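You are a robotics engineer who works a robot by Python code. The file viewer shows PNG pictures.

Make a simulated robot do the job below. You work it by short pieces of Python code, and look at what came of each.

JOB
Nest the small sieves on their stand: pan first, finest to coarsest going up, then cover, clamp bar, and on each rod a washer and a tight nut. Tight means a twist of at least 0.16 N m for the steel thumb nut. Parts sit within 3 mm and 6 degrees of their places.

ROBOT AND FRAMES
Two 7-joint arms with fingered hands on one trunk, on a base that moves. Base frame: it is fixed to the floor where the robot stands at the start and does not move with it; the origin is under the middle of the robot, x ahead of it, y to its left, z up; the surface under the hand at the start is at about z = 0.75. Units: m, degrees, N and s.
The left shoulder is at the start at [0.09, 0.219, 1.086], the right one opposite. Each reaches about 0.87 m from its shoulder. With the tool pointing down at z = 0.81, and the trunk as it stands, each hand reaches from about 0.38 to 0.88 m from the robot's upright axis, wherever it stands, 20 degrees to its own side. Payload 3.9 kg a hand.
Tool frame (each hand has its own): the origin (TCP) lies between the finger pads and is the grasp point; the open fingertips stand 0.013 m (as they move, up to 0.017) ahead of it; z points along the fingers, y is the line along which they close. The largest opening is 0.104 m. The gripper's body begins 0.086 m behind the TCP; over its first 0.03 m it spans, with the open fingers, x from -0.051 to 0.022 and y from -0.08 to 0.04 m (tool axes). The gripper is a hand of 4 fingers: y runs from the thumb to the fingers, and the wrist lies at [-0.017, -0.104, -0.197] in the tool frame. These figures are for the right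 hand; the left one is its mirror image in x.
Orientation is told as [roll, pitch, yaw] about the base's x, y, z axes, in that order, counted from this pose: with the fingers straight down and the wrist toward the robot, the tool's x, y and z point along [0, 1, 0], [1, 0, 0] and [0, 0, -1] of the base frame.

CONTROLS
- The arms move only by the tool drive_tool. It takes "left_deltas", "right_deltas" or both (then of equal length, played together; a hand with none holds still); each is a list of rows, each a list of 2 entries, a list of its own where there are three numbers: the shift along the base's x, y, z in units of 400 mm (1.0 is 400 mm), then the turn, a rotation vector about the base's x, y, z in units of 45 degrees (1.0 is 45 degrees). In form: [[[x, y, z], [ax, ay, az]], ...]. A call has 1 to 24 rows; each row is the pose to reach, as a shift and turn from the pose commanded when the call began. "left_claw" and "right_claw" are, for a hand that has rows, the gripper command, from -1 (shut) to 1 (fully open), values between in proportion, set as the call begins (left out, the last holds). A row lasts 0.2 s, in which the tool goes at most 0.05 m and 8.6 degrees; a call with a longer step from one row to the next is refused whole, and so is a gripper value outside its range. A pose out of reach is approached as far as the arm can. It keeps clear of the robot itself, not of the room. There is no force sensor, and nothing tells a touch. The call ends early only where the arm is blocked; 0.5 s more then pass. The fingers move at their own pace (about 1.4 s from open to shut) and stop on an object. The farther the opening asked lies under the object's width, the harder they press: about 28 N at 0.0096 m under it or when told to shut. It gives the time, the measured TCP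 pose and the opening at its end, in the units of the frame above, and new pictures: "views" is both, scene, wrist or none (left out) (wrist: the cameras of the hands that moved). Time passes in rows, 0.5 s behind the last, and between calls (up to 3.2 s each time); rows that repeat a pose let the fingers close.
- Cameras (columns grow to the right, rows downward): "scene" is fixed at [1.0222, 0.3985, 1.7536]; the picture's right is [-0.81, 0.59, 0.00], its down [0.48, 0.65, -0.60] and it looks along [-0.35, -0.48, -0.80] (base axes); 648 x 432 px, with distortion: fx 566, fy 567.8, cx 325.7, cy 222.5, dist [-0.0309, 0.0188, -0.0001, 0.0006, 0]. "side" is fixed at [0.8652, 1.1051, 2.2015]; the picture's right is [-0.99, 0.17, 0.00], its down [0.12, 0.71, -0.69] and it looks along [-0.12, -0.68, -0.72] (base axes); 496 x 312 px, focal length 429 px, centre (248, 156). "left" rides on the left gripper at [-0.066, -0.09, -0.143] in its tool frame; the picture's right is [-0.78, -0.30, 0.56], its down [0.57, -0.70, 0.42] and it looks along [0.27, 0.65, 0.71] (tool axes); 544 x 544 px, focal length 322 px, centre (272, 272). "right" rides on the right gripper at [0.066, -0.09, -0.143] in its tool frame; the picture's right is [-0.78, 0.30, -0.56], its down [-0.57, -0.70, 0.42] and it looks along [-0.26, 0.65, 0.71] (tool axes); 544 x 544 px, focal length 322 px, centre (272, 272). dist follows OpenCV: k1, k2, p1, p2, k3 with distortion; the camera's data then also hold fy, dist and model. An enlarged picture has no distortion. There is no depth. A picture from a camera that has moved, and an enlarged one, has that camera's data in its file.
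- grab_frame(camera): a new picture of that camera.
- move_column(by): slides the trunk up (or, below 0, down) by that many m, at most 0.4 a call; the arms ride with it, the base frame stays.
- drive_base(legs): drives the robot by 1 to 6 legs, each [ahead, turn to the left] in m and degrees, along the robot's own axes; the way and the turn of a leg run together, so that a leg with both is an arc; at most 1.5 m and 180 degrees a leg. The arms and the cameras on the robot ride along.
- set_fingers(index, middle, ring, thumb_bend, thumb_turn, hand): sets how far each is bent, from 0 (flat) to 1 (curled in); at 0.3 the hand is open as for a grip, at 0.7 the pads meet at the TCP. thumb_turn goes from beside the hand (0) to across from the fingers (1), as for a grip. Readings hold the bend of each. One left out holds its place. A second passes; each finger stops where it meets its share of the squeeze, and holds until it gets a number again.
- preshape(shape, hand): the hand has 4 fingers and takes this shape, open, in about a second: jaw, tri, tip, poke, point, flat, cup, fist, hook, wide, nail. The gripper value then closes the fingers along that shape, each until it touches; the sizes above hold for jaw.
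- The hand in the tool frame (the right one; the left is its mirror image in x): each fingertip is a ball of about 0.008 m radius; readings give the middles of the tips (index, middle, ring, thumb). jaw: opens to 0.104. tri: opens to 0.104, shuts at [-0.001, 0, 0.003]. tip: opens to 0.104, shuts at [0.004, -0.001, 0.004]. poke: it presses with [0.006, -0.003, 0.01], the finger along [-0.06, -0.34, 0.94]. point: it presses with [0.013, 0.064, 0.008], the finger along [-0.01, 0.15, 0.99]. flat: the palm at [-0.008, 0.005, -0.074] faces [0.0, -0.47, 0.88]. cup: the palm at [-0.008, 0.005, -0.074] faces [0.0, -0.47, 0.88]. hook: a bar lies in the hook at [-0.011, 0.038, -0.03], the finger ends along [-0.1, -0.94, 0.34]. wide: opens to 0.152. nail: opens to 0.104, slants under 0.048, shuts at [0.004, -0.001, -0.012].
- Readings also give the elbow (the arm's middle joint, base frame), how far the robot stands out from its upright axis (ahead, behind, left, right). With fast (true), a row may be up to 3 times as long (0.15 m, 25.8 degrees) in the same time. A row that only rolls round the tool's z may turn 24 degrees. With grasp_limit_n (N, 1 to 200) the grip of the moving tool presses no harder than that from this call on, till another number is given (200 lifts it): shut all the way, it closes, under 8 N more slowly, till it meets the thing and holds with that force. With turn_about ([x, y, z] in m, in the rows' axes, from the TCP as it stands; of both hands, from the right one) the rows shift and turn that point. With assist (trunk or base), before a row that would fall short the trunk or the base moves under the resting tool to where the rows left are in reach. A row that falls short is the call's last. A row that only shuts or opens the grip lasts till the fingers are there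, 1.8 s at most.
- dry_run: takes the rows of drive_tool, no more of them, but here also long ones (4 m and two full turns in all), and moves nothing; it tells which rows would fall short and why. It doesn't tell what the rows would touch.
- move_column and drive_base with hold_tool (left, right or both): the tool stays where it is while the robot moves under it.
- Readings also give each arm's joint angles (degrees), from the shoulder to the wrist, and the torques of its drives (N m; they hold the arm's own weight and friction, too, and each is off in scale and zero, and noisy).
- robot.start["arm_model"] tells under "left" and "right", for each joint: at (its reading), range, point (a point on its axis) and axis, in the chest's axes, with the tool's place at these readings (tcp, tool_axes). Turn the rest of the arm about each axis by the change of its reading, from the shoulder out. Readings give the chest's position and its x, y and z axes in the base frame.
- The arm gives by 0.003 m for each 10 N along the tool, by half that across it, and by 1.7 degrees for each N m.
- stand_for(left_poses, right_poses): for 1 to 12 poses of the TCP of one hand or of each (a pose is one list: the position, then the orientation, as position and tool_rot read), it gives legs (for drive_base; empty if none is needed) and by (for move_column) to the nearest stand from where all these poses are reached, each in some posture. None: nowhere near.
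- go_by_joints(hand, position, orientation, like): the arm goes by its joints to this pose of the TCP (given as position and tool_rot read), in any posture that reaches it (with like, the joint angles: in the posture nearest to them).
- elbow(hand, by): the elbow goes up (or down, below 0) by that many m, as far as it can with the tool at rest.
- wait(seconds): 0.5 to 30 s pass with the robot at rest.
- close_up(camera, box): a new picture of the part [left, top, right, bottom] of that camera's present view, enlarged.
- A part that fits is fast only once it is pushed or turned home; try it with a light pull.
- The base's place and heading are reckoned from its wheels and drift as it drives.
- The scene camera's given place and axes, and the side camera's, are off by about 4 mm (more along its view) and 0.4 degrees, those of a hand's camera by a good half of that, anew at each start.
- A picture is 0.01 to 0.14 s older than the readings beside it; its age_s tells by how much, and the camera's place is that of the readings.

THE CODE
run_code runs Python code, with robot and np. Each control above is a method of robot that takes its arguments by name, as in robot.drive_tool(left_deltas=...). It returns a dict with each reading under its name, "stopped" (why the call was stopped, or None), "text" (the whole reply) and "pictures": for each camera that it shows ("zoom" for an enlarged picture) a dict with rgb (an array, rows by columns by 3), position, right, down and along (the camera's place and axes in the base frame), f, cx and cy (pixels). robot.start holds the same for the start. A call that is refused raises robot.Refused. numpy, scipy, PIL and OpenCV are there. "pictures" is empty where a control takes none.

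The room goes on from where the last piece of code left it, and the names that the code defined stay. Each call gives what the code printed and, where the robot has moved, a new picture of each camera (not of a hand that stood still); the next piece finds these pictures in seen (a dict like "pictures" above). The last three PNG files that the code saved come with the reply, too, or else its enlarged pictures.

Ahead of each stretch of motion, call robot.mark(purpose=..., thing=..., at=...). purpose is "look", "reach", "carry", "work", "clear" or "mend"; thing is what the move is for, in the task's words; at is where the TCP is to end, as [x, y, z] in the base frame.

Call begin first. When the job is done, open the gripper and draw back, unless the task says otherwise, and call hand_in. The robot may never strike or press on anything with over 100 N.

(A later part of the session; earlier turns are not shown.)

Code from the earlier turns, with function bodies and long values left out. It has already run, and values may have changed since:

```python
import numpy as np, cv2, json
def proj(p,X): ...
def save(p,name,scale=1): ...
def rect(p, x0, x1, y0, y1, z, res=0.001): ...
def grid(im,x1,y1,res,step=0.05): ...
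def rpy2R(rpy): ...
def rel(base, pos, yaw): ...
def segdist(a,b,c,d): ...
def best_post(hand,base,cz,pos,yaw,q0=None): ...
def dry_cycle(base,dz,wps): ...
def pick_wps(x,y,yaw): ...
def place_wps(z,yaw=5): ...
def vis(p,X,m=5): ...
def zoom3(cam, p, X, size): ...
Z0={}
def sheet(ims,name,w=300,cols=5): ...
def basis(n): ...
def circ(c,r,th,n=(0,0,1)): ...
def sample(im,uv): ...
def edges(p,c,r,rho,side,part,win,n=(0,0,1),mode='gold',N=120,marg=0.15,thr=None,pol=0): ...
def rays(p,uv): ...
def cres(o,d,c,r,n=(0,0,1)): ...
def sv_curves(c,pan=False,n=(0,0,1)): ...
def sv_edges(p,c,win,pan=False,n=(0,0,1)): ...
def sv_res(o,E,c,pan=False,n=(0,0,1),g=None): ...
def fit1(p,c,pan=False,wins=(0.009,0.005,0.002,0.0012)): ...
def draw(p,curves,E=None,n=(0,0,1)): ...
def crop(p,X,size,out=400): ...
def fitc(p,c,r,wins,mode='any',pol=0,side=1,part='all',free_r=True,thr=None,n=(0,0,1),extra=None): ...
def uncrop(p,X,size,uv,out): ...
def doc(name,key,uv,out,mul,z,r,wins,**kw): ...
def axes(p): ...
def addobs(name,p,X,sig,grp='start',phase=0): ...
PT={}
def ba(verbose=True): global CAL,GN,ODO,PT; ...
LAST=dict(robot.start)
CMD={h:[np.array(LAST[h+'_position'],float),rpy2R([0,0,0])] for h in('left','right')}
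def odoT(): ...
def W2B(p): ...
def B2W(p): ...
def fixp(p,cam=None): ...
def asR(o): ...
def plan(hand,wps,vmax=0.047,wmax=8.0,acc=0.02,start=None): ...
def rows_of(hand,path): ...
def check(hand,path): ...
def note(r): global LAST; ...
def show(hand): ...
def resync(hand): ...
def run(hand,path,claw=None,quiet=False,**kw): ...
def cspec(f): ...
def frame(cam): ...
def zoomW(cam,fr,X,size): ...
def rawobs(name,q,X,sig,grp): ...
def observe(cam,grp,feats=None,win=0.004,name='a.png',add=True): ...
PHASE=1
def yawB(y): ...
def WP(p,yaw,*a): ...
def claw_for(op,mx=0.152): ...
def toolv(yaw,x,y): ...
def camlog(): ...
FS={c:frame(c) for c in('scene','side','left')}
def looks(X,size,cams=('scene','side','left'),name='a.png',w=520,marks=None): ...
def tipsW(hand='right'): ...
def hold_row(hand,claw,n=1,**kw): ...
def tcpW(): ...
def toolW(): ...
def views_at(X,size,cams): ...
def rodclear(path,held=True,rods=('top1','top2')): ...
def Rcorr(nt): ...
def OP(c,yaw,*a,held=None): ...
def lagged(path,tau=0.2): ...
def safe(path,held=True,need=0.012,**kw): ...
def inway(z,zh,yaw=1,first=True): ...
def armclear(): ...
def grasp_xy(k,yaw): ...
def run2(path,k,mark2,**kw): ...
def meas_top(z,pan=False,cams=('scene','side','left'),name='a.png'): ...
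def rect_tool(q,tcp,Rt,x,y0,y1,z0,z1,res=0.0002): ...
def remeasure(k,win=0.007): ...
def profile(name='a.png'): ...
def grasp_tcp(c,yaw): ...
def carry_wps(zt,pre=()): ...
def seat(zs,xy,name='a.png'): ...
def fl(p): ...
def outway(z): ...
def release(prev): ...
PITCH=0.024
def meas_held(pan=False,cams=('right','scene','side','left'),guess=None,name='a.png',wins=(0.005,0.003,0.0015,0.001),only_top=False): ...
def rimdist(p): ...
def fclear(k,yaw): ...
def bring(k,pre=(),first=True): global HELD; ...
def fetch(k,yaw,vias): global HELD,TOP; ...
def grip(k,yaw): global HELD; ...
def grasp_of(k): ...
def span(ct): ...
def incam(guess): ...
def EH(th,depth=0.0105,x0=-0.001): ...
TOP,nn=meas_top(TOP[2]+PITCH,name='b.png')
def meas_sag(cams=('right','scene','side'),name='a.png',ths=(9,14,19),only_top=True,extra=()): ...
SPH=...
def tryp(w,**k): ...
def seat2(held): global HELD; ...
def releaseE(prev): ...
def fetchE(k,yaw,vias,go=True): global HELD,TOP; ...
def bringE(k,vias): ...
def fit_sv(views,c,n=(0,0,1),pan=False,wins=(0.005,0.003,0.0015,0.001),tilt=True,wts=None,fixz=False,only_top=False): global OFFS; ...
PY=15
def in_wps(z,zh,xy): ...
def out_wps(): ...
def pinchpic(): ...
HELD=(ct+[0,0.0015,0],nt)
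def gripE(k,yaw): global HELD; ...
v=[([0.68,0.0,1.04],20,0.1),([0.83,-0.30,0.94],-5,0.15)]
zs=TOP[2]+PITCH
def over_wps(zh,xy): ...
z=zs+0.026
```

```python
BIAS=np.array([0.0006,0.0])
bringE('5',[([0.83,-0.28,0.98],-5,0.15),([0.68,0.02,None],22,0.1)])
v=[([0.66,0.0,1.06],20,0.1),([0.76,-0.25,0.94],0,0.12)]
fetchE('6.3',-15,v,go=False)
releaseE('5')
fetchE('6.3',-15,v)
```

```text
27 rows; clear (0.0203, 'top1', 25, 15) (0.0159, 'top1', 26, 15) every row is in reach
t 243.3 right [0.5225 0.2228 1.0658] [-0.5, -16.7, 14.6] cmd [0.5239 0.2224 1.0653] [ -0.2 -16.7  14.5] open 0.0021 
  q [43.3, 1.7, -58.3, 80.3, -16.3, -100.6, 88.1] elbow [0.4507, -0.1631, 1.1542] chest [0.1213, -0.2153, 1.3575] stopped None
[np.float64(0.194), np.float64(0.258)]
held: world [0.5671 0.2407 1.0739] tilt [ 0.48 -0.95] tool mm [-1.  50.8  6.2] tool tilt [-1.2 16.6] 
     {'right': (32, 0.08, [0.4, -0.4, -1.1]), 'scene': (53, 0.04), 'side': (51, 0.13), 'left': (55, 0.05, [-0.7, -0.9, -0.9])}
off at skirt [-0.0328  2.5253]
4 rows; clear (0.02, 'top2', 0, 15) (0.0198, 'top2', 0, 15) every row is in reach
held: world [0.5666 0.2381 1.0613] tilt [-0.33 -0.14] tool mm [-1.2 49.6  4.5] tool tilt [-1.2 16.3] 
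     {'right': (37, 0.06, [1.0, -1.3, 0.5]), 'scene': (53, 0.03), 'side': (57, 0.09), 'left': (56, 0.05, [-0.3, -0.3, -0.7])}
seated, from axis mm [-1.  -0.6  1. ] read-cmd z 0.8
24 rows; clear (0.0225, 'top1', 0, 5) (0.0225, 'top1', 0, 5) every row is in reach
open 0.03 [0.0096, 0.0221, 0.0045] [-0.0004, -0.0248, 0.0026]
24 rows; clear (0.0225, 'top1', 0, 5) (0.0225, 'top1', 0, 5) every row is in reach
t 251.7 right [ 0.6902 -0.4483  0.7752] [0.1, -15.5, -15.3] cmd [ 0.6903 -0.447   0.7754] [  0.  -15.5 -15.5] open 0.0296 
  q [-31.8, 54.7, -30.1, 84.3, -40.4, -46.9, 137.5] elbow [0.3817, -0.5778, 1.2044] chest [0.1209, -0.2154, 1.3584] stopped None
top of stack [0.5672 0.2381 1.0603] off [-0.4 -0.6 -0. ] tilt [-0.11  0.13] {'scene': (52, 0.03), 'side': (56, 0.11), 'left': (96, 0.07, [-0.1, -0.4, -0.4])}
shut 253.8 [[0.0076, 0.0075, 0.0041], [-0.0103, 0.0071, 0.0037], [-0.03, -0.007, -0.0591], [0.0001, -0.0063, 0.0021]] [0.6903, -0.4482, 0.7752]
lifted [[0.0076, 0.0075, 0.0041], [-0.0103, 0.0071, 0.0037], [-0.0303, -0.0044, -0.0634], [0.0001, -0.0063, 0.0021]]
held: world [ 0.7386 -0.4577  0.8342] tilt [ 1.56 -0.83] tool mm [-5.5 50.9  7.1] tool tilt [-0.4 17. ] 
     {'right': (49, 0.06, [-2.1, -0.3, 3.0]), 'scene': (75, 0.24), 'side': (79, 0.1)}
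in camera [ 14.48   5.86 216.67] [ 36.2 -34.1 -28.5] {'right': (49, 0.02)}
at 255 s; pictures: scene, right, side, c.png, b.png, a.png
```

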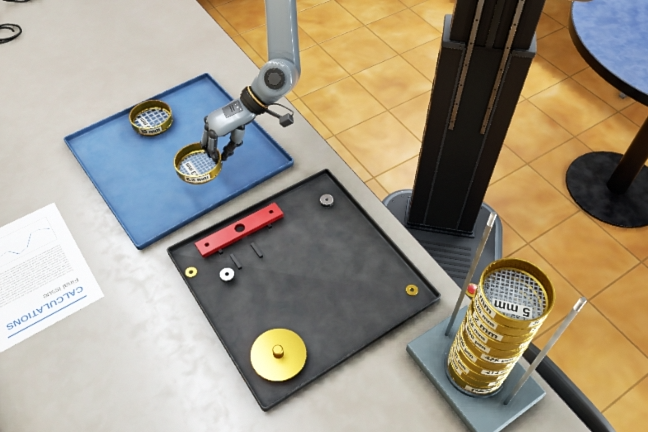

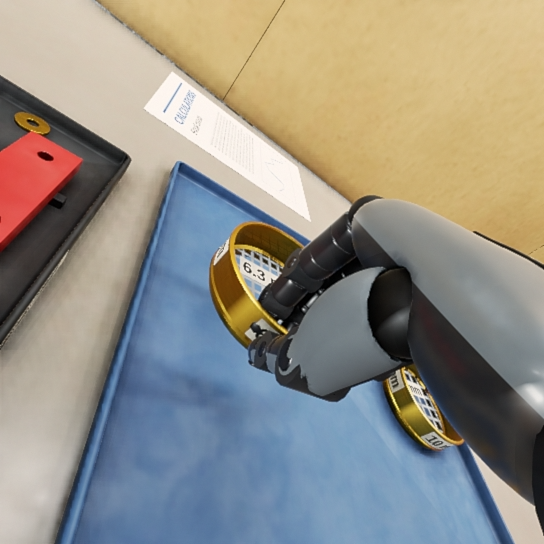

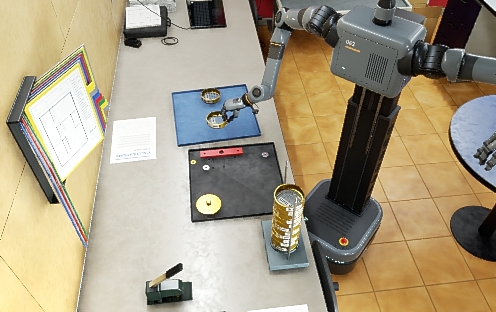

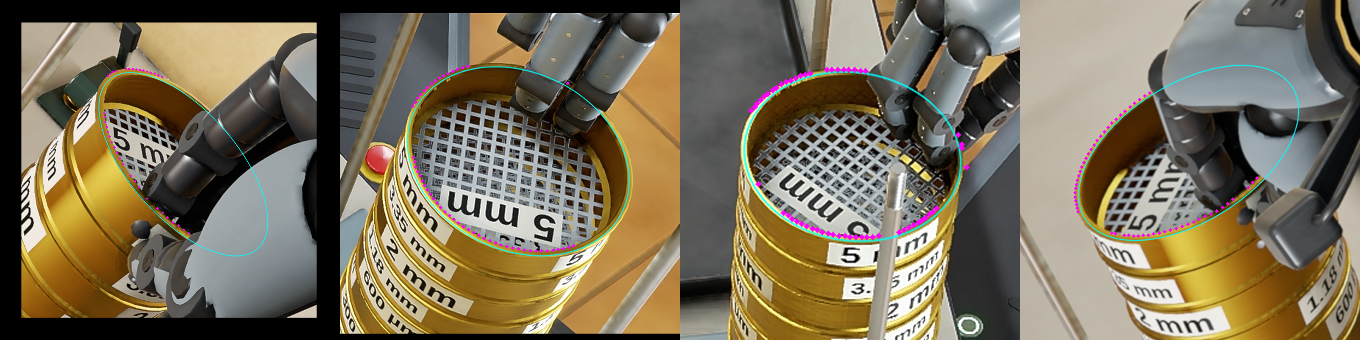

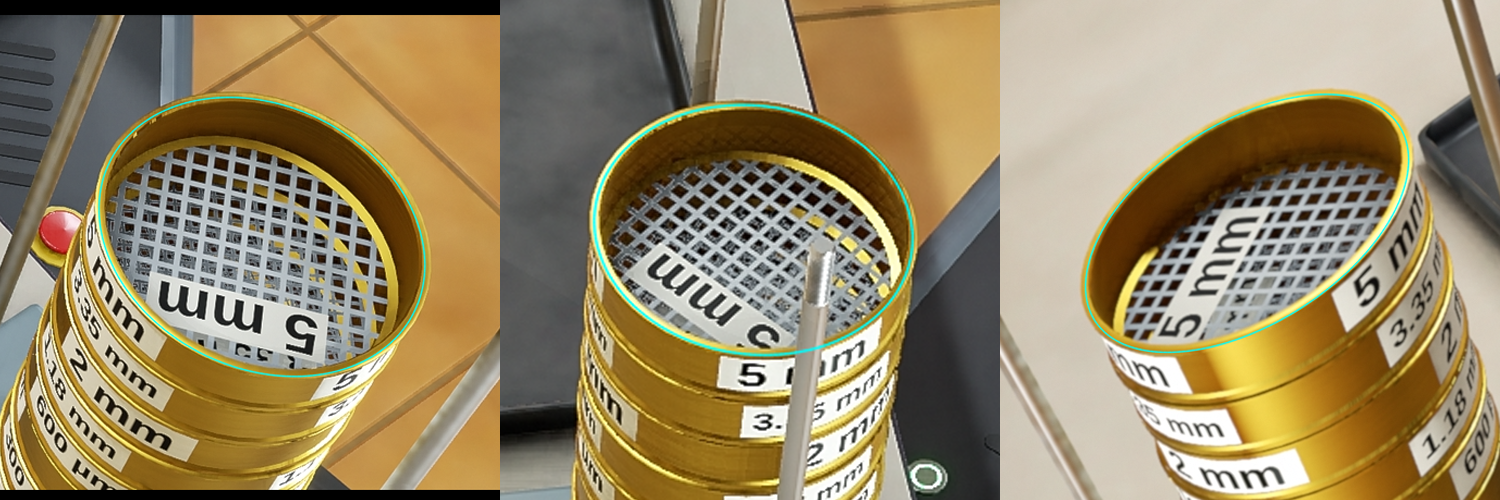

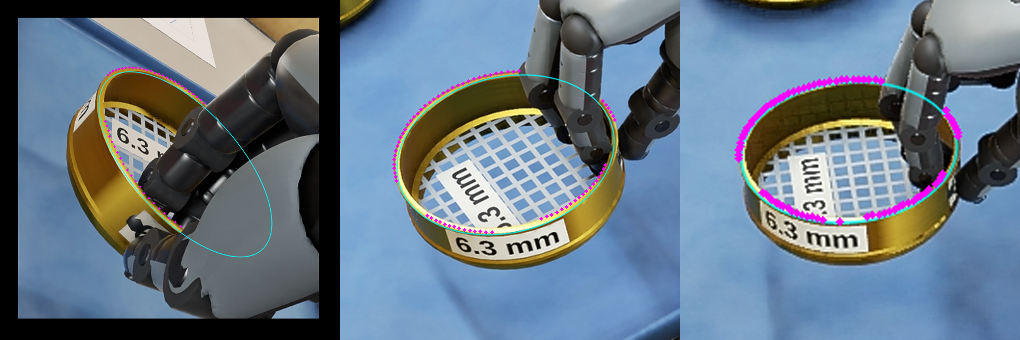

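```python
bringE('6.3',[([0.78,-0.24,1.0],0,0.12),([0.67,0.02,None],22,0.1)])
v=[([0.66,0.0,1.08],20,0.1),([0.78,-0.33,0.95],-8,0.15)]
fetchE('10',-35,v,go=False)
releaseE('6.3')
fetchE('10',-35,v)
```

```text
24 rows; clear (0.0198, 'top1', 22, 15) (0.0152, 'top1', 22, 15) every row is in reach
t 261.2 right [0.5225 0.224  1.0896] [-0.3, -16.9, 14.3] cmd [0.5233 0.223  1.0899] [ -0.2 -16.6  14.5] open 0.0 
  q [47.5, 4.0, -59.9, 83.3, -11.2, -104.2, 89.4] elbow [0.4695, -0.1587, 1.1709] chest [0.1208, -0.2152, 1.3582] stopped None
[np.float64(0.199), np.float64(0.266)]
held: world [0.5672 0.2374 1.0989] tilt [ 0.37 -2.13] tool mm [-5.  50.7  5.8] tool tilt [-2.4 16.2] 
     {'right': (23, 0.07, [0.9, -0.3, -0.3]), 'scene': (50, 0.04), 'side': (51, 0.11), 'left': (52, 0.04, [-0.4, -0.5, -0.6])}
off at skirt [-0.1652  0.3604]
5 rows; clear (0.0205, 'top1', 0, 15) (0.0204, 'top1', 0, 15) every row is in reach
held: world [0.5675 0.2387 1.0846] tilt [-0.22 -0.06] tool mm [-4.9 50.2  5. ] tool tilt [-2.4 16. ] 
     {'right': (27, 0.05, [0.3, -1.4, -0.7]), 'scene': (51, 0.03), 'side': (52, 0.11), 'left': (48, 0.05, [-0.5, -0.6, -0.7])}
seated, from axis mm [-0.1  0.   0.3] read-cmd z 1.2
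29 rows; clear (0.0275, 'top1', 0, 5) (0.0272, 'top1', 2, 3) every row is in reach
open 0.0312 [0.0091, 0.0229, 0.0037] [-0.0004, -0.0242, 0.0015]
29 rows; clear (0.0275, 'top1', 0, 5) (0.0272, 'top1', 2, 3) every row is in reach
t 270.7 right [ 0.6992 -0.6887  0.7767] [-0.3, -15.4, -35.5] cmd [ 0.7005 -0.6876  0.7755] [  0.  -15.5 -35.5] open 0.0313 
  q [-38.4, 52.2, -14.9, 58.6, -42.9, -27.5, 153.2] elbow [0.3568, -0.5886, 1.2122] chest [0.1202, -0.2164, 1.3569] stopped None
top of stack [0.5676 0.2386 1.0844] off [ 0.  -0.1  0.1] tilt [-0.07  0.04] {'scene': (51, 0.04), 'side': (50, 0.13), 'left': (94, 0.08, [-0.3, -0.3, -0.6])}
shut 273.4 [[0.0069, 0.0081, 0.0025], [-0.0103, 0.0059, 0.0047], [-0.0297, -0.0056, -0.0634], [-0.0009, -0.0064, 0.0034]] [0.7013, -0.6879, 0.7763]
lifted [[0.0066, 0.0084, 0.004], [-0.0103, 0.0059, 0.0047], [-0.0307, -0.0051, -0.0653], [-0.0006, -0.0072, 0.0018]]
held: world [ 0.742  -0.7108  0.8377] tilt [-0.05 -1.89] tool mm [-3.2 50.5  3.4] tool tilt [-1.6 16.3] 
     {'right': (50, 0.09, [0.4, -2.3, -1.5]), 'scene': (77, 0.11), 'side': (80, 0.22)}
in camera [ 15.07   6.5  212.25] [ 37.  -33.7 -27.8] {'right': (49, 0.03)}
at 275 s; pictures: scene, right, side, c.png, b.png, a.png
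```

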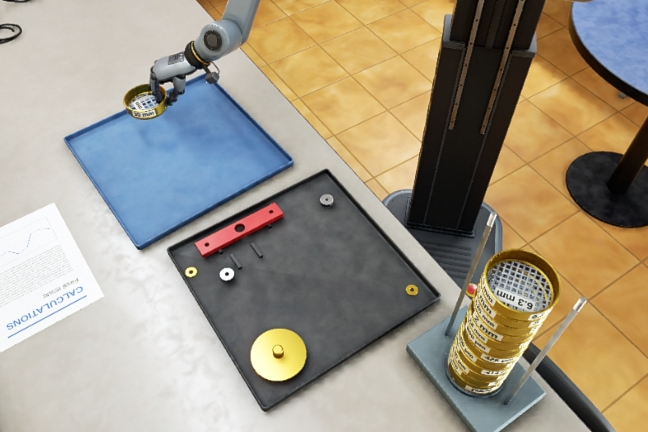

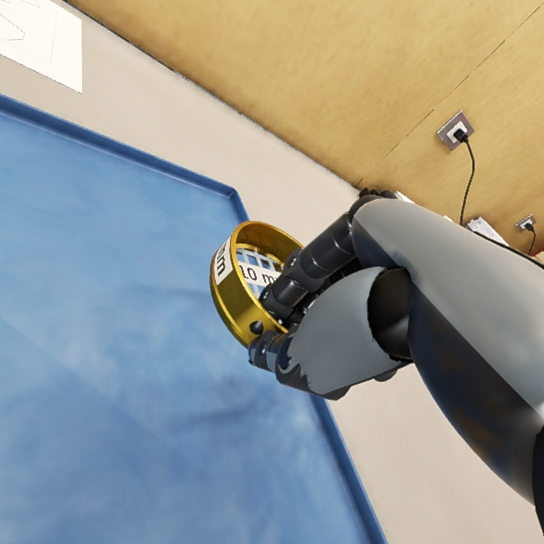

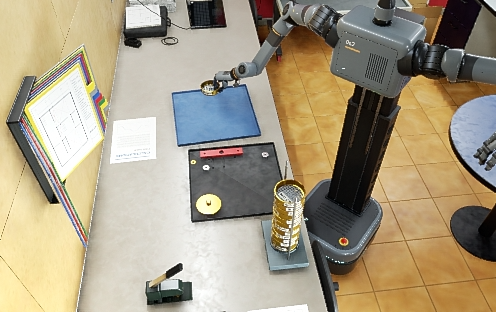

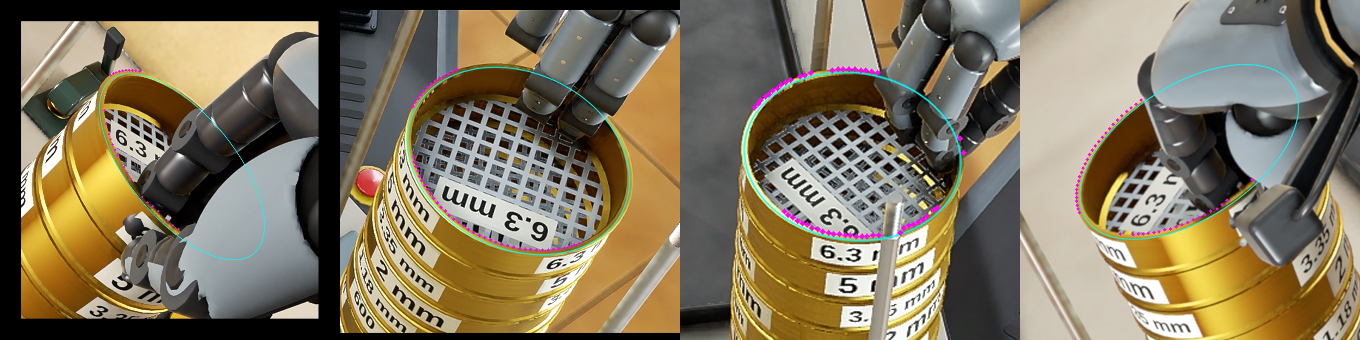

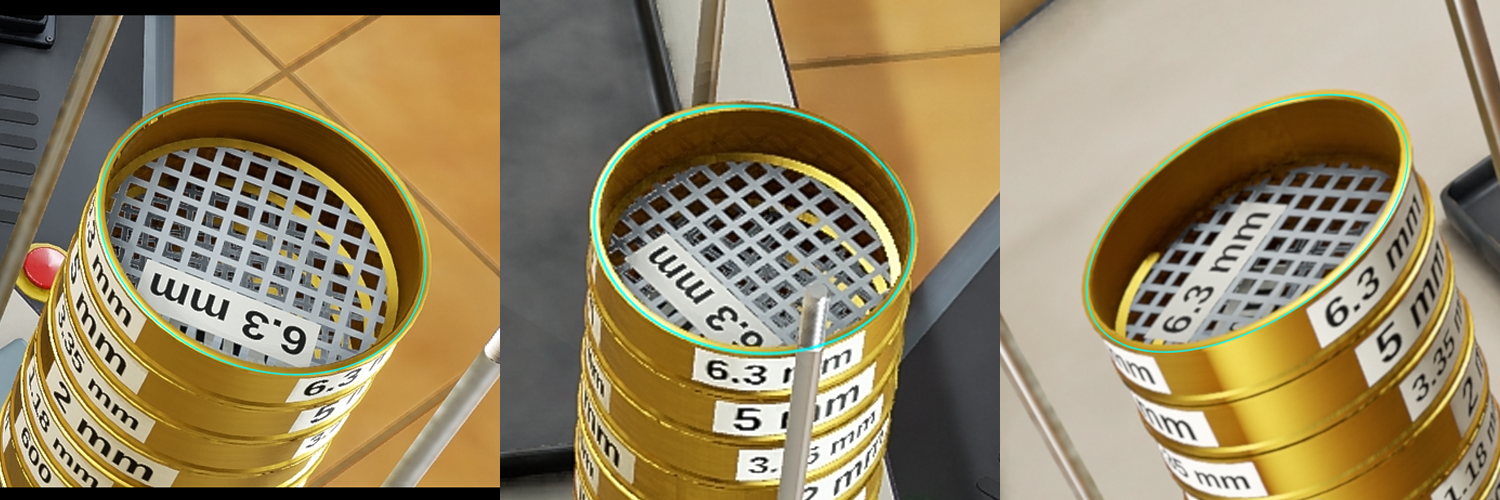

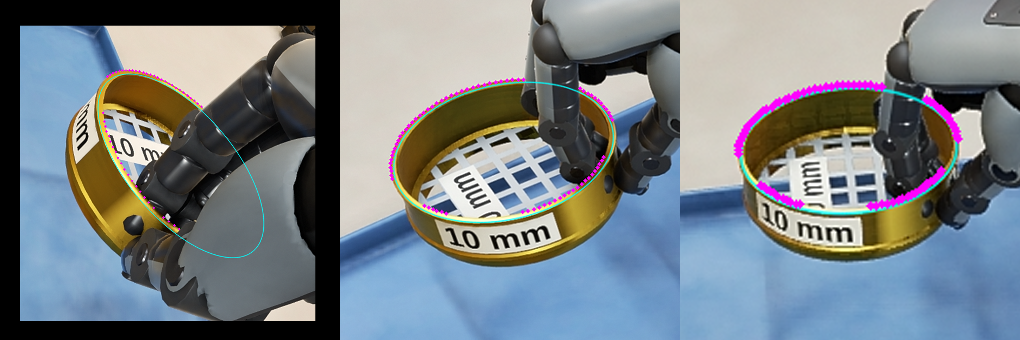

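```python
bringE('10',[([0.80,-0.33,1.0],-8,0.15),([0.67,0.02,None],22,0.1)])
cv=PT['cover']; print(cv,PT['bh0'],PT['bh1'],PT['bh2'])
def elev(q,X,half=0.02,z0=-0.012,z1=0.03,res=0.0001,dirn=None):
    """picture rectified on the upright plane through X that faces the camera"""
    v=q['position']-X; v[2]=0; v/=np.linalg.norm(v); s=np.cross([0,0,1.],v) if dirn is None else np.array(dirn,float)
    a=np.arange(-half,half,res); zz=np.arange(z1,z0,-res); A,Z=np.meshgrid(a,zz)
    uv=proj(q,X+A.reshape(-1,1)*s+Z.reshape(-1,1)*[0,0,1.]).astype(np.float32)
    im=cv2.remap(q['rgb'],uv[:,0].reshape(A.shape),uv[:,1].reshape(A.shape),cv2.INTER_CUBIC)
    for t in np.arange(np.ceil(z0*200),z1*200): y=int((z1-t/200)/res); cv2.line(im,(0,y),(im.shape[1],y),(0,255,255),1) if t%2==0 else cv2.line(im,(0,y),(30,y),(0,255,255),1); cv2.putText(im,'%d'%(t*5),(2,y-2),0,0.4,(255,0,0),1)
    for t in np.arange(np.ceil(-half*200),half*200): x=int((t/200+half)/res); cv2.line(im,(x,0),(x,20),(0,255,255),1); cv2.putText(im,'%d'%(t*5),(x+2,30),0,0.4,(255,0,0),1)
    return im
ims=[elev(fixp(Z0[('cover',c)]) if c in('scene','side') else None,cv,0.02,-0.015,0.04) for c in('scene','side')]
def fix0(p):
    global PHASE
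    h=PHASE; PHASE=0; q=fixp(p); PHASE=h; return q
ims+=[elev(fix0(Z0[('cover',c)]),cv,0.02,-0.015,0.04) for c in('right','left')]
save(np.hstack(ims),'a.png')
u=(PT['bh2']-PT['bh1']); u/=np.linalg.norm(u); print('bar yaw',np.degrees(np.arctan2(u[1],u[0])),np.linalg.norm(PT['bh2']-PT['bh1']))
q=zoomW('scene',FS['scene'],PT['bh0'],0.075); wv=np.array([-u[1],u[0],0])
top=grid(rect(q,PT['bh0'][0]-0.11,PT['bh0'][0]+0.11,PT['bh0'][1]-0.04,PT['bh0'][1]+0.04,PT['bh0'][2],0.0003),PT['bh0'][0]+0.11,PT['bh0'][1]+0.04,0.0003,0.01)
sd=elev(q,PT['bh0']+wv*0.018,0.07,-0.03,0.01,0.00015,dirn=u)
H=max(top.shape[0],sd.shape[0]); save(np.hstack([np.pad(i,((0,H-i.shape[0]),(0,0),(0,0))) for i in(top,sd)]),'b.png')
```

```text
29 rows; clear (0.0202, 'top1', 27, 15) (0.0156, 'top1', 27, 15) every row is in reach
t 282.8 right [0.524  0.2236 1.1138] [-1.2, -16.5, 14.8] cmd [0.5243 0.2229 1.1131] [ -0.8 -16.3  14.6] open 0.0 
  q [46.5, 0.8, -54.7, 83.3, -15.5, -105.4, 83.1] elbow [0.4549, -0.1502, 1.1668] chest [0.1205, -0.2161, 1.3573] stopped None
[np.float64(0.207), np.float64(0.274)]
held: world [0.5685 0.2378 1.1219] tilt [-0.27 -0.92] tool mm [-4.6 51.   5.8] tool tilt [-1.6 15.6] 
     {'right': (25, 0.05, [1.0, 0.4, 0.8]), 'scene': (47, 0.06), 'side': (53, 0.12), 'left': (46, 0.05, [-0.1, -0.5, -0.1])}
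off at skirt [ 1.0022 -0.3303]
4 rows; clear (0.021, 'top1', 0, 15) (0.0209, 'top1', 0, 15) every row is in reach
held: world [0.5682 0.2384 1.1093] tilt [-0.02  0.21] tool mm [-4.8 51.3  4.6] tool tilt [-1.4 15.6] 
     {'right': (30, 0.06, [0.1, -1.0, -1.5]), 'scene': (46, 0.04), 'side': (51, 0.12), 'left': (46, 0.06, [-0.5, -0.9, -0.7])}
seated, from axis mm [ 0.6 -0.2  1. ] read-cmd z 1.0
[ 0.8337 -0.0007  0.7649] [ 0.7427 -0.2854  0.7729] [ 0.6648 -0.2816  0.7729] [ 0.8205 -0.2891  0.7729]
bar yaw -2.7212680385168326 0.15592070010855538
at 284 s; pictures: scene, right, side, c.png, a.png, b.png
```

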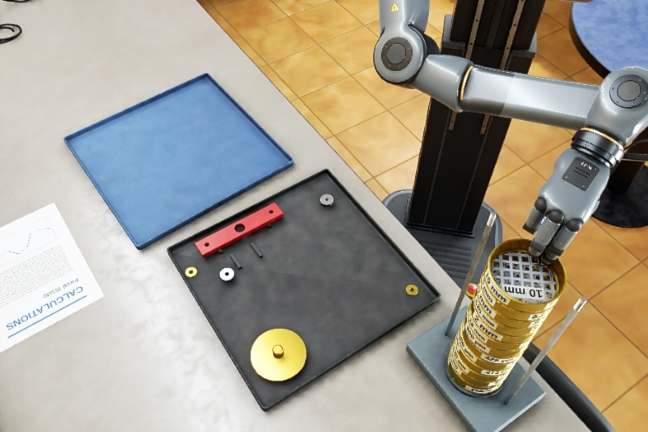

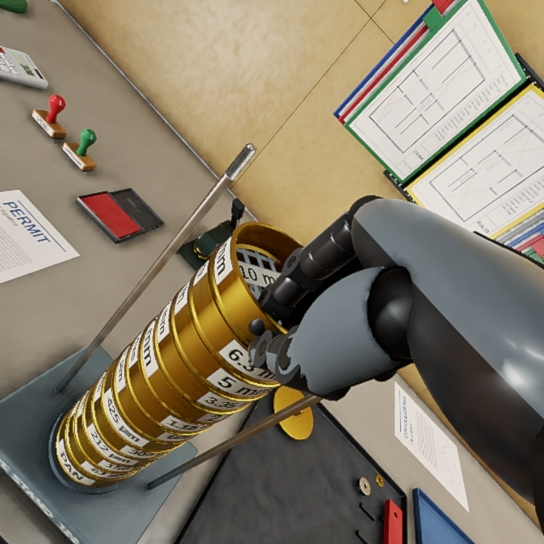

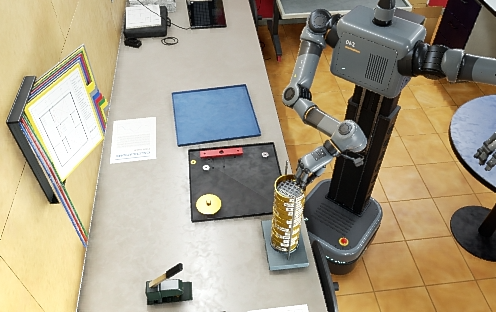

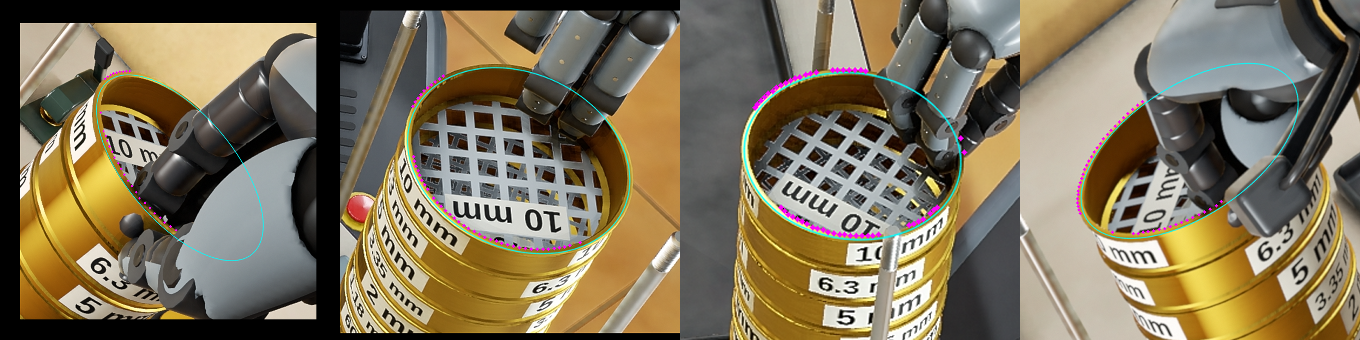

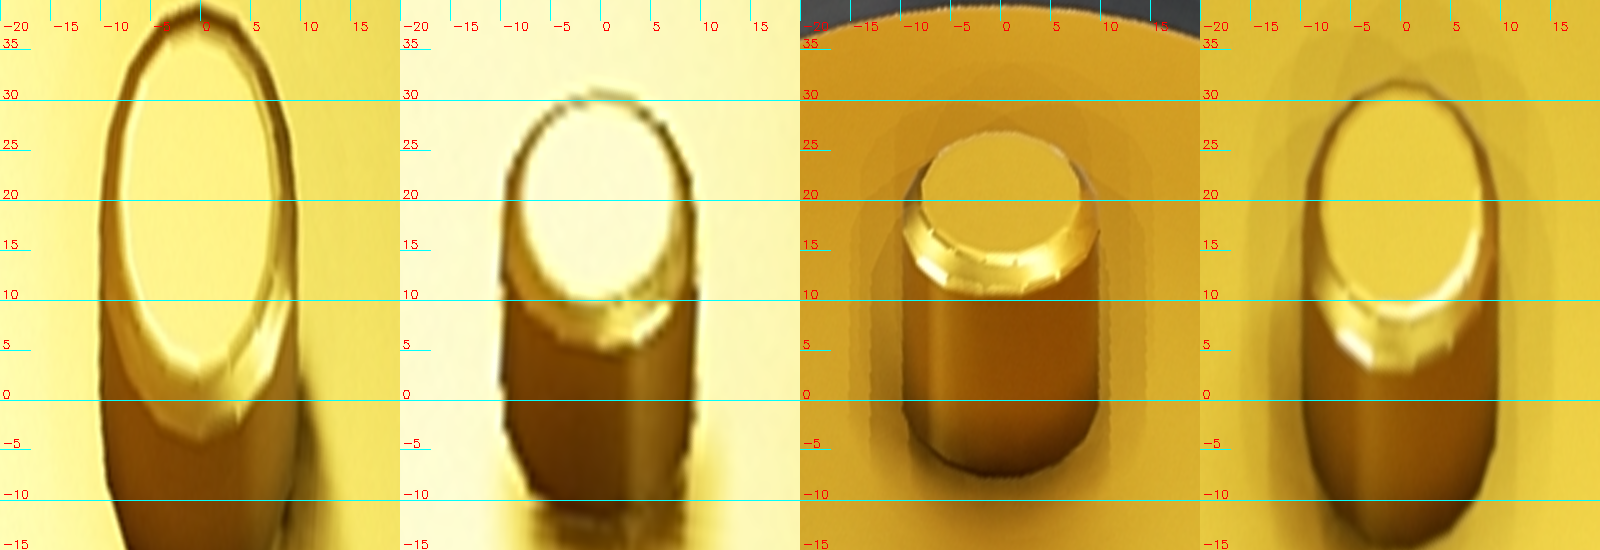

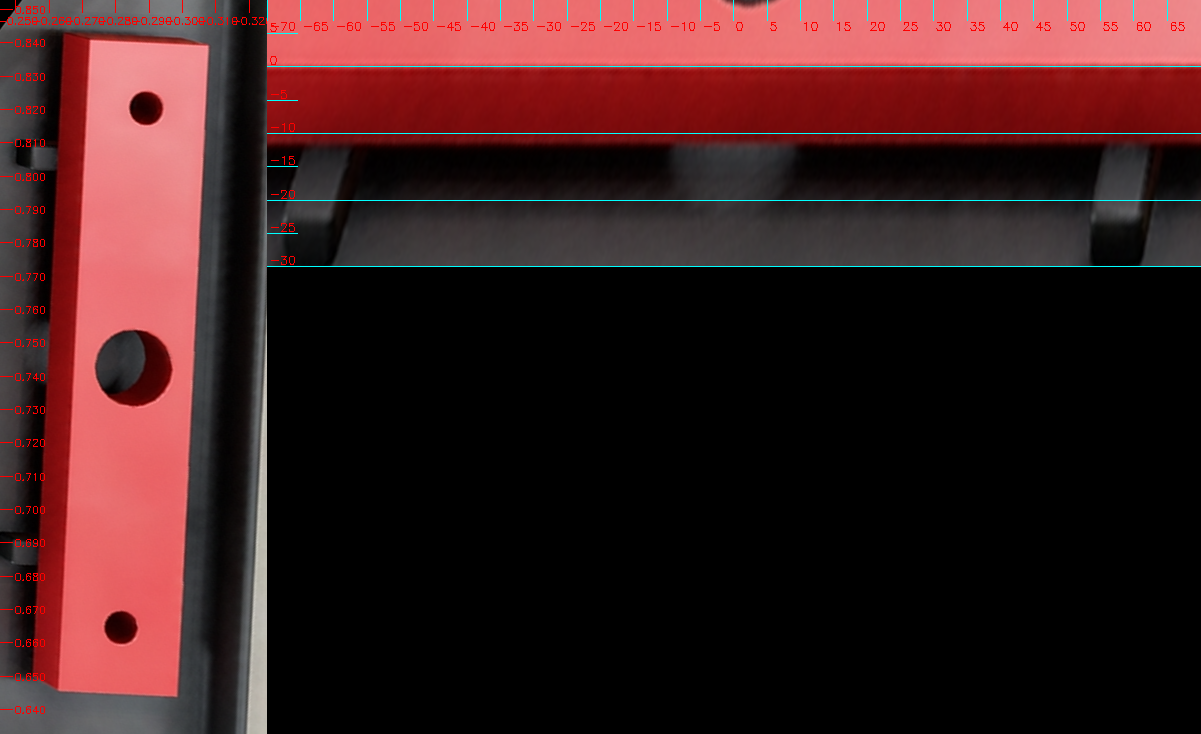

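```python
print(CMD, HELD)
print(tcpW(), toolW())
print(LAST.keys() if hasattr(LAST,'keys') else LAST)
```

```text
{'left': [array([0.0722, 0.4385, 1.3802]), array([[-0.0663,  0.9978, -0.0017],
       [ 0.9978,  0.0663, -0.0001],
       [ 0.    , -0.0017, -1.    ]])], 'right': [array([0.524 , 0.2237, 1.0997]), array([[-0.2458,  0.9309,  0.2701],
       [ 0.9689,  0.2441,  0.0406],
       [-0.0281,  0.2717, -0.962 ]])]} (array([-0.0046,  0.051 ,  0.0058]), array([-0.0281,  0.2717, -0.962 ]))
[0.5181 0.2299 1.0997] [[-0.255   0.9286  0.2697]
 [ 0.9665  0.2528  0.0432]
 [-0.0281  0.2717 -0.962 ]]
dict_keys(['stopped', 'text', 'clock', 'left_position', 'left_tool_rot', 'left_opening', 'left_shape', 'left_bend', 'left_fingertips', 'left_joint angles', 'left_joint torques', 'left_elbow', 'right_position', 'right_tool_rot', 'right_opening', 'right_shape', 'right_bend', 'right_fingertips', 'right_joint angles', 'right_joint torques', 'right_elbow', 'trunk travel left (down, up)', 'robot x, y, heading', 'stands out', 'chest position', 'chest axes', 'pictures', 'arm_model', "left joints allow a turn about the tool's z of", "right joints allow a turn about the tool's z of"])
at 284 s; pictures: none, as the robot has not moved
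```

```python
print(SPH)
o=observe('scene','x',['cover','bh0','bh1','bh2','wA','wB','nA','nB'],add=False,name='a.png')
o=observe('side','x',['cover','bh0','bh1','bh2','wA','wB','nA','nB'],add=False,name='b.png')
def dr(wps):
    path=plan('right',wps)
    k=max(1,int(np.ceil(len(path)/24))); p=path[(len(path)-1)%k::k]
    return robot.dry_run(right_deltas=rows_of('right',p))['text']
for yaw in (-3.2,15,30,45,60):
    print(yaw,dr([WP([0.524,0.224,1.18],[0,-15,15]),WP([0.5676,0.2386,1.2],yaw),WP([0.5676,0.2386,1.125],yaw)])[:400])
```

```text
[[ 0.009  0.021  0.004  0.009]
 [ 0.013  0.04  -0.025  0.011]
 [-0.011  0.048 -0.032  0.011]
 [-0.036  0.036 -0.042  0.012]
 [ 0.013  0.035 -0.055  0.012]
 [-0.039  0.035 -0.06   0.012]
 [ 0.012  0.03  -0.085  0.013]
 [-0.038  0.03  -0.085  0.013]
 [-0.013  0.005 -0.105  0.038]
 [-0.014 -0.025 -0.13   0.038]
 [-0.017 -0.065 -0.155  0.042]
 [-0.017 -0.104 -0.197  0.05 ]
 [ 0.066 -0.09  -0.143  0.03 ]
 [ 0.    -0.03  -0.005  0.012]
 [ 0.003 -0.035 -0.06   0.022]]
  bh0    [-0.2  0.1] [72] 0.03
  bh1    [-0.1  0.2] [72] 0.02
  bh2    [-0.1  0.1] [72] 0.07
  wA     [-0.1  0. ] [72, 72] 0.04
  wB     [-0.1  0.1] [72, 72] 0.09
  nA     [-0.1  0.2] [72, 72] 0.09
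  nB     [-0.1  0. ] [72, 72] 0.09
  bh0    [-0.   0.1] [72] 0.08
  bh1    [0. 0.] [72] 0.13
  bh2    [ 0.  -0.1] [72] 0.08
  wB     [ 0. -0.] [72, 72] 0.07
  nA     [0.  0.5] [72, 72] 0.18
  nB     [0.  0.1] [72, 72] 0.11
-3.2 every row is in reach
right fingertips at the last pose, as now bent (base frame): [[0.58, 0.238, 1.123], [0.577, 0.22, 1.122], [0.566, 0.202, 1.191], [0.566, 0.232, 1.124]]
15 every row is in reach
right fingertips at the last pose, as now bent (base frame): [[0.578, 0.24, 1.123], [0.581, 0.222, 1.122], [0.575, 0.201, 1.191], [0.566, 0.23, 1.124]]
30 every row is in reach
right fingertips at the last pose, as now bent (base frame): [[0.576, 0.241, 1.123], [0.583, 0.224, 1.122], [0.583, 0.203, 1.191], [0.567, 0.228, 1.124]]
45 every row is in reach
right fingertips at the last pose, as now bent (base frame): [[0.573, 0.241, 1.123], [0.584, 0.227, 1.122], [0.59, 0.207, 1.191], [0.568, 0.227, 1.124]]
60 every row is in reach
right fingertips at the last pose, as now bent (base frame): [[0.57, 0.241, 1.123], [0.585, 0.23, 1.122], [0.596, 0.212, 1.191], [0.569, 0.225, 1.124]]
at 284 s; pictures: scene, side, a.png, b.png
```

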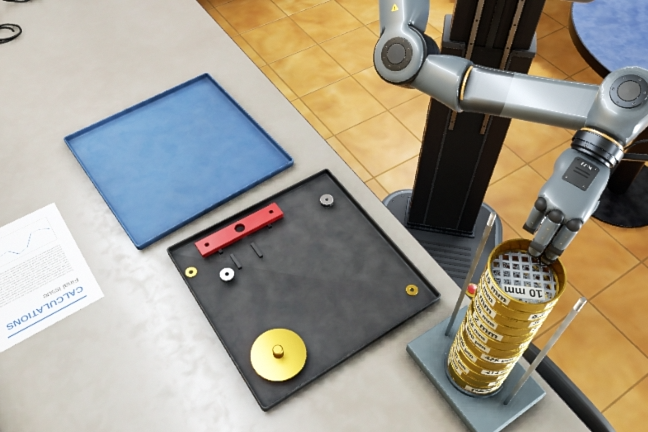

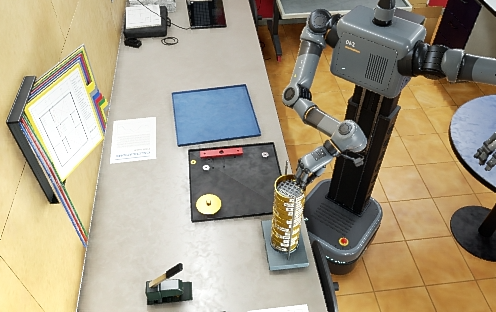

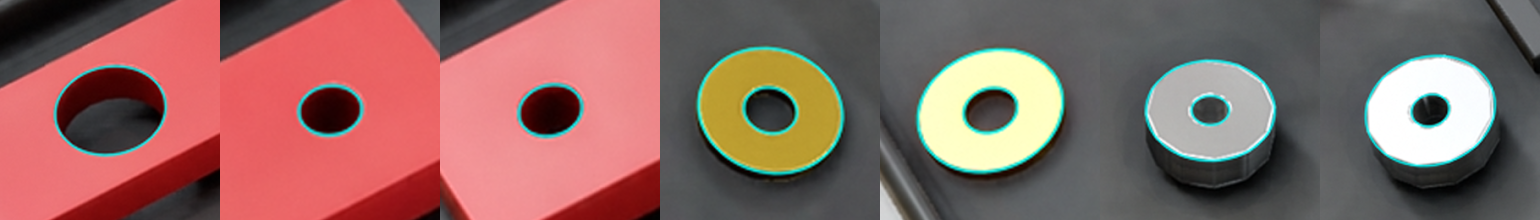

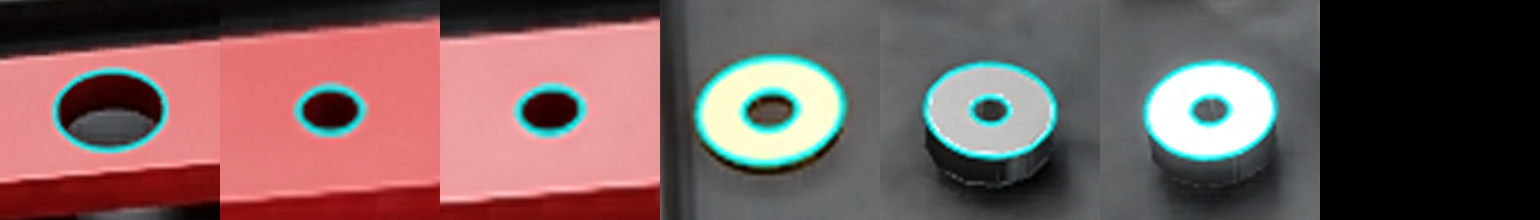

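```python
KN=PT['cover']+[0,0,0.0205]
V=looks(PT['cover']+[0,0,0.005],0.06,('scene','side'),marks=np.array([PT['cover'],KN]))
for k in V:
    c,rs,E,m=fitc(V[k],PT['cover'],0.052,(0.003,0.0015,0.001),pol=1,side=1,free_r=True); print(k,c,rs,[len(e) for e in E],m)
p=tcpW()
wps=[WP([p[0],p[1],p[2]+0.04],[-2,-15,15],0.015,0.025),WP([0.58,0.235,1.175],[0,-8,20],0.04),WP([0.72,0.16,1.17],30,0.08),WP([0.8337,-0.0007,0.93],42,0.08),WP([0.8337,-0.0007,0.815],42)]
path=plan('right',wps)
safe(path,held=False)
print(dr(wps+[WP([0.8337,-0.0007,0.779],42)]))
```

```text
scene [ 0.8336 -0.0006  0.7649] [np.float64(0.05151625721318611)] [72] 0.1285367247026714
side [ 0.8337 -0.0006  0.7649] [np.float64(0.05157091691156506)] [72] 0.08360321963962747
17 rows; clear (0.0281, 'top1', 0, 3) (0.0279, 'top1', 0, 3) every row is in reach
every row is in reach
right fingertips at the last pose, as now bent (base frame): [[0.837, 0.0, 0.777], [0.848, -0.015, 0.776], [0.853, -0.036, 0.845], [0.831, -0.015, 0.778]]
at 284 s; pictures: scene, side, a.png
```

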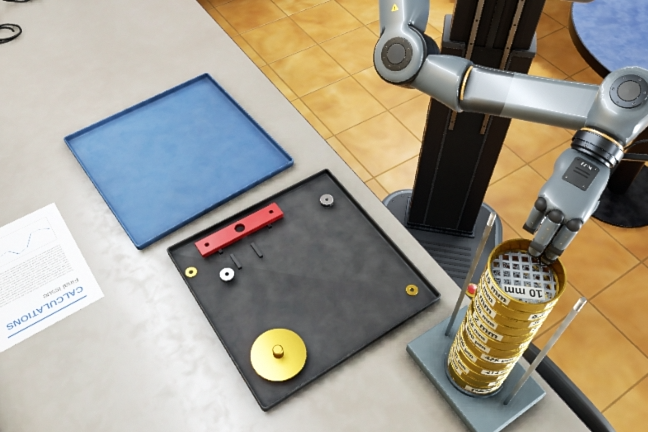

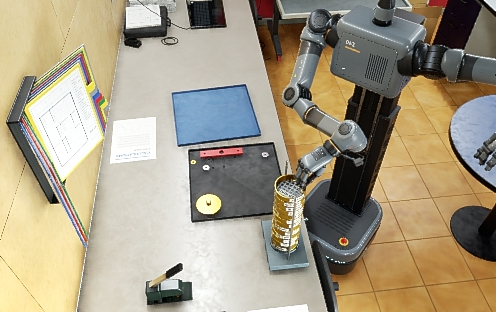

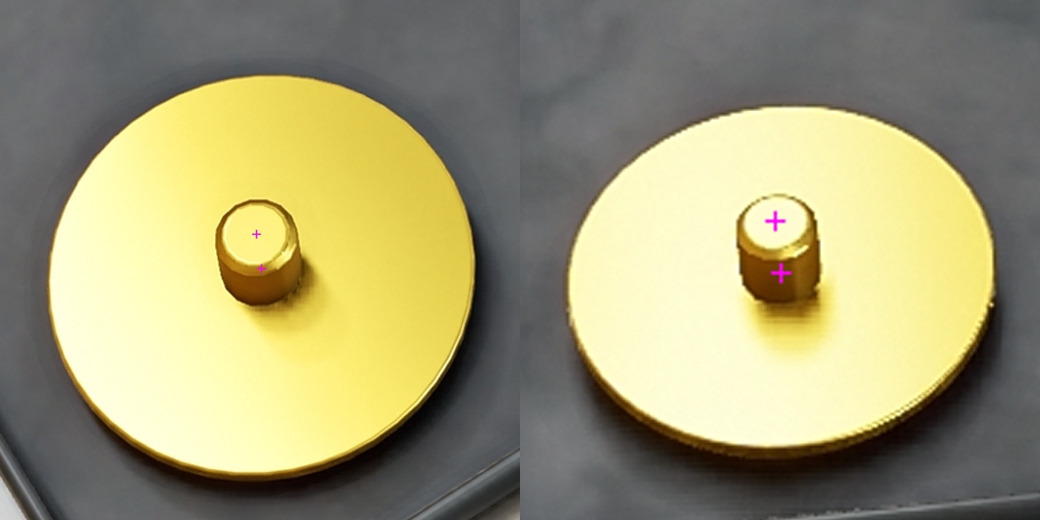

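```python
releaseE('10')
robot.mark(purpose='reach',thing='cover',at=fl([0.8337,-0.0007,0.78]))
path=plan('right',wps[:-1]+[WP([0.8337,-0.0007,0.806],42)])
safe(path,held=False)
run('right',path[:5],quiet=True) if False else None
r=run('right',path,claw=claw_for(0.038,0.104))
print(r['right_fingertips'])
TOP,_=meas_top(TOP[2]+PITCH,name='b.png')
V=looks(PT['cover']+[0,0,0.025],0.06,('scene','side','right'),marks=np.vstack([PT['cover'],KN,tipsW()]))
```

```text
open 0.03 [0.0091, 0.0225, 0.0039] [-0.001, -0.0244, 0.0028]
17 rows; clear (0.0281, 'top1', 0, 3) (0.0279, 'top1', 0, 3) every row is in reach
t 289.1 right [ 0.8356 -0.0097  0.8067] [0.0, 0.0, 41.3] cmd [ 0.8374 -0.0099  0.806 ] [ 0.   0.  41.5] open 0.0376 
  q [30.0, 26.3, -32.9, 47.5, 28.4, -31.1, 21.1] elbow [0.5175, -0.2912, 1.1466] chest [0.1206, -0.2173, 1.359] stopped None
[[0.009, 0.0273, 0.0043], [-0.0107, 0.0269, 0.0043], [-0.0308, -0.0071, -0.0536], [-0.0004, -0.0284, 0.0026]]
top of stack [0.5679 0.2383 1.1083] off [ 0.3 -0.4 -0.1] tilt [ 0.03 -0.01] {'scene': (47, 0.04), 'side': (50, 0.16), 'left': (92, 0.09, [0.0, -0.4, -0.1])}
at 289 s; pictures: scene, right, side, b.png, a.png
```

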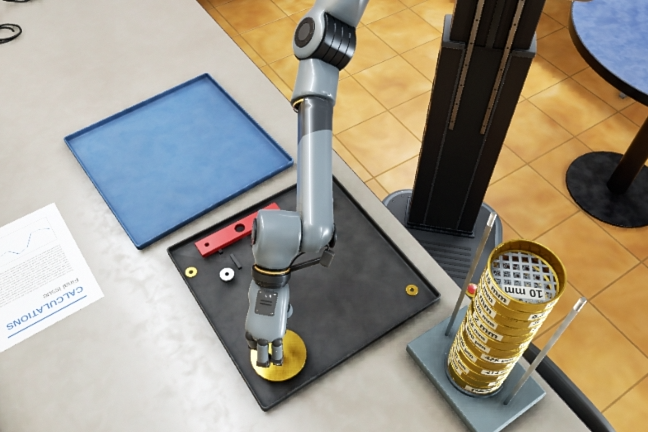

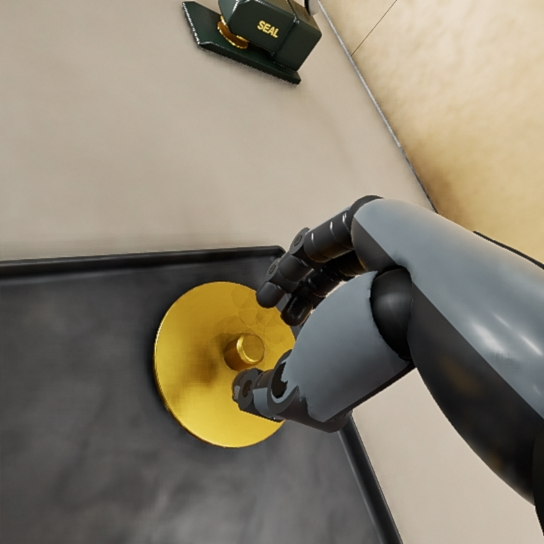

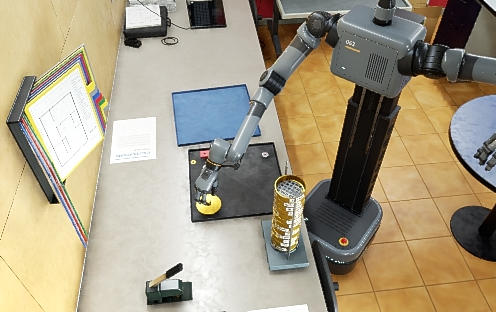

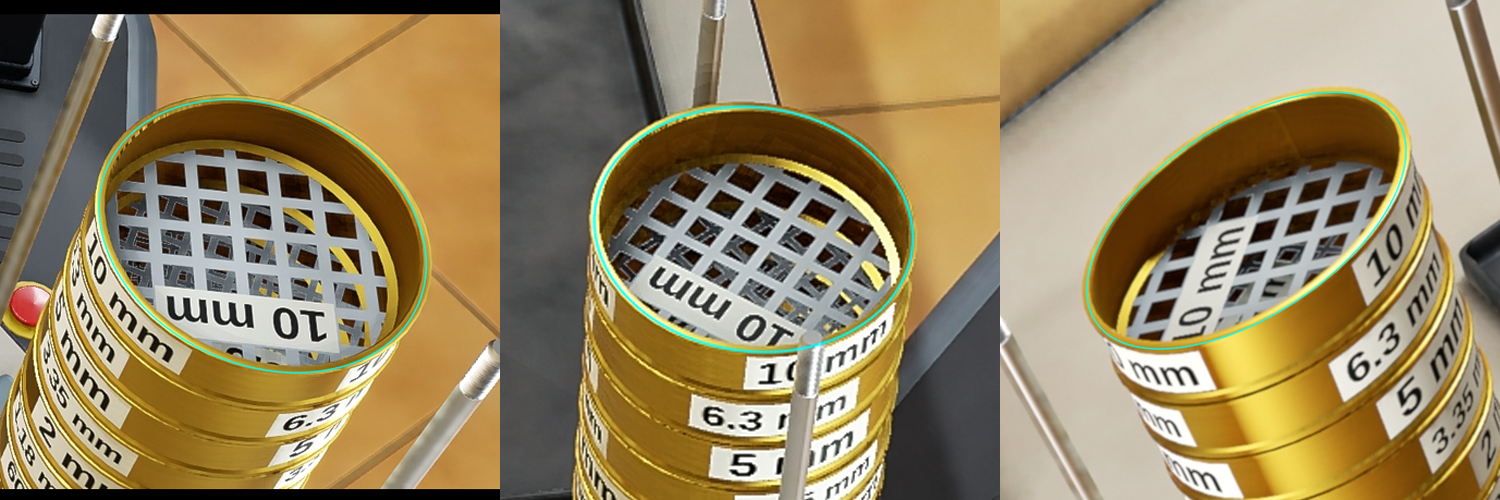

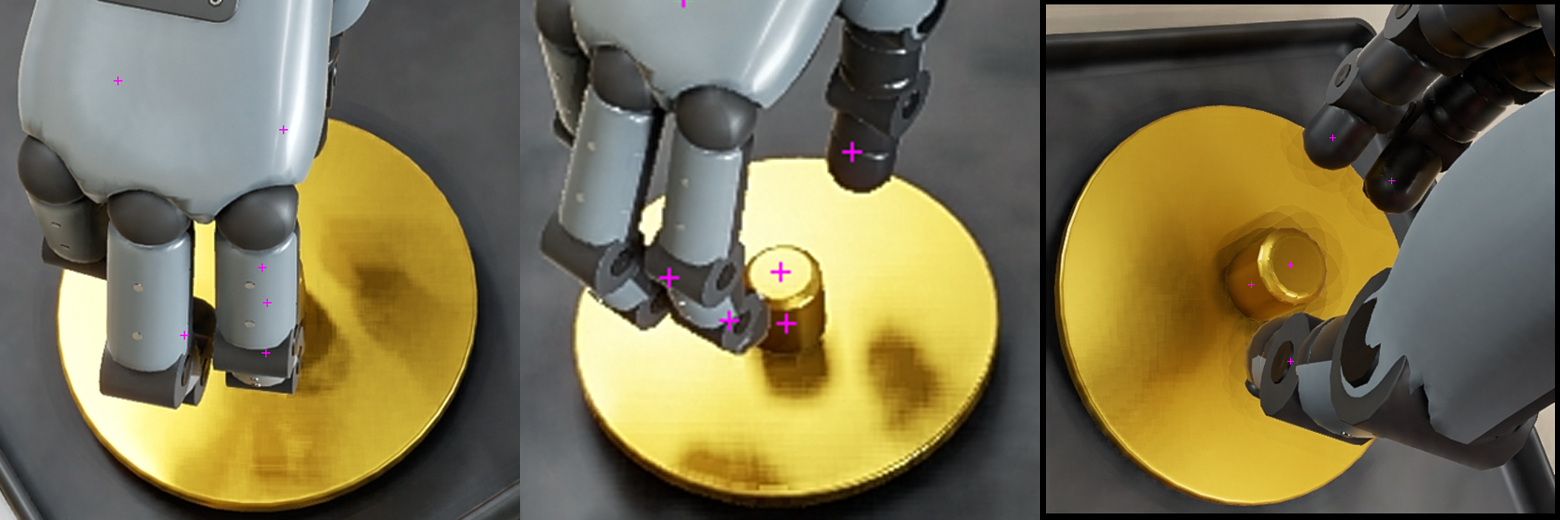

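```python
c,rs,E,m=fitc(V['right'],PT['cover'],0.0515,(0.004,0.002,0.001),pol=1,side=1,free_r=False); print(c,[len(e) for e in E],m)
off=c-PT['cover']; print('hand-camera offset mm',off*1000)
off=np.clip(off,-0.002,0.002)*0.7; off[2]=0
Rw=rpy2R([0,0,42])
G=PT['cover']+off-Rw@np.array([-0.001,0.001,0]); G[2]=0.7805
robot.mark(purpose='reach',thing='cover',at=fl(G))
run('right',plan('right',[WP(G,42,0,0.015)]))
r=hold_row('right',-1,n=3,grasp_limit_n=16)
print(r['right_fingertips'],r['right_bend'])
V=looks(PT['cover']+[0,0,0.012],0.06,('scene','side','right'),marks=np.vstack([PT['cover'],KN,tipsW()]))
```

```text
[ 0.8354 -0.0007  0.7649] [58] 0.09970846410437689
hand-camera offset mm [1.7491 0.0122 0.    ]
t 290.2 right [ 0.836  -0.0096  0.7807] [0.0, -0.1, 41.2] cmd [ 0.8372 -0.0098  0.7805] [ 0.   0.  41.5] open 0.0376 
  q [33.6, 22.8, -34.5, 36.7, 31.5, -25.3, 17.8] elbow [0.5164, -0.2647, 1.1483] chest [0.1205, -0.2174, 1.359] stopped None
t 292.3 right [ 0.8361 -0.0092  0.7806] [0.0, -0.1, 41.3] cmd [ 0.8372 -0.0098  0.7805] [ 0.   0.  41.5] open 0.0095 
  q [33.7, 22.7, -34.6, 36.6, 31.5, -25.2, 17.8] elbow [0.5164, -0.2647, 1.1483] chest [0.1206, -0.2173, 1.359] stopped None
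[[0.0081, 0.0142, 0.004], [-0.0112, 0.0125, 0.0043], [-0.03, -0.0079, -0.0601], [-0.0003, -0.014, 0.0029]] [0.65, 0.66, 0.99, 0.67, 1.0]
at 292 s; pictures: scene, right, side, a.png
```

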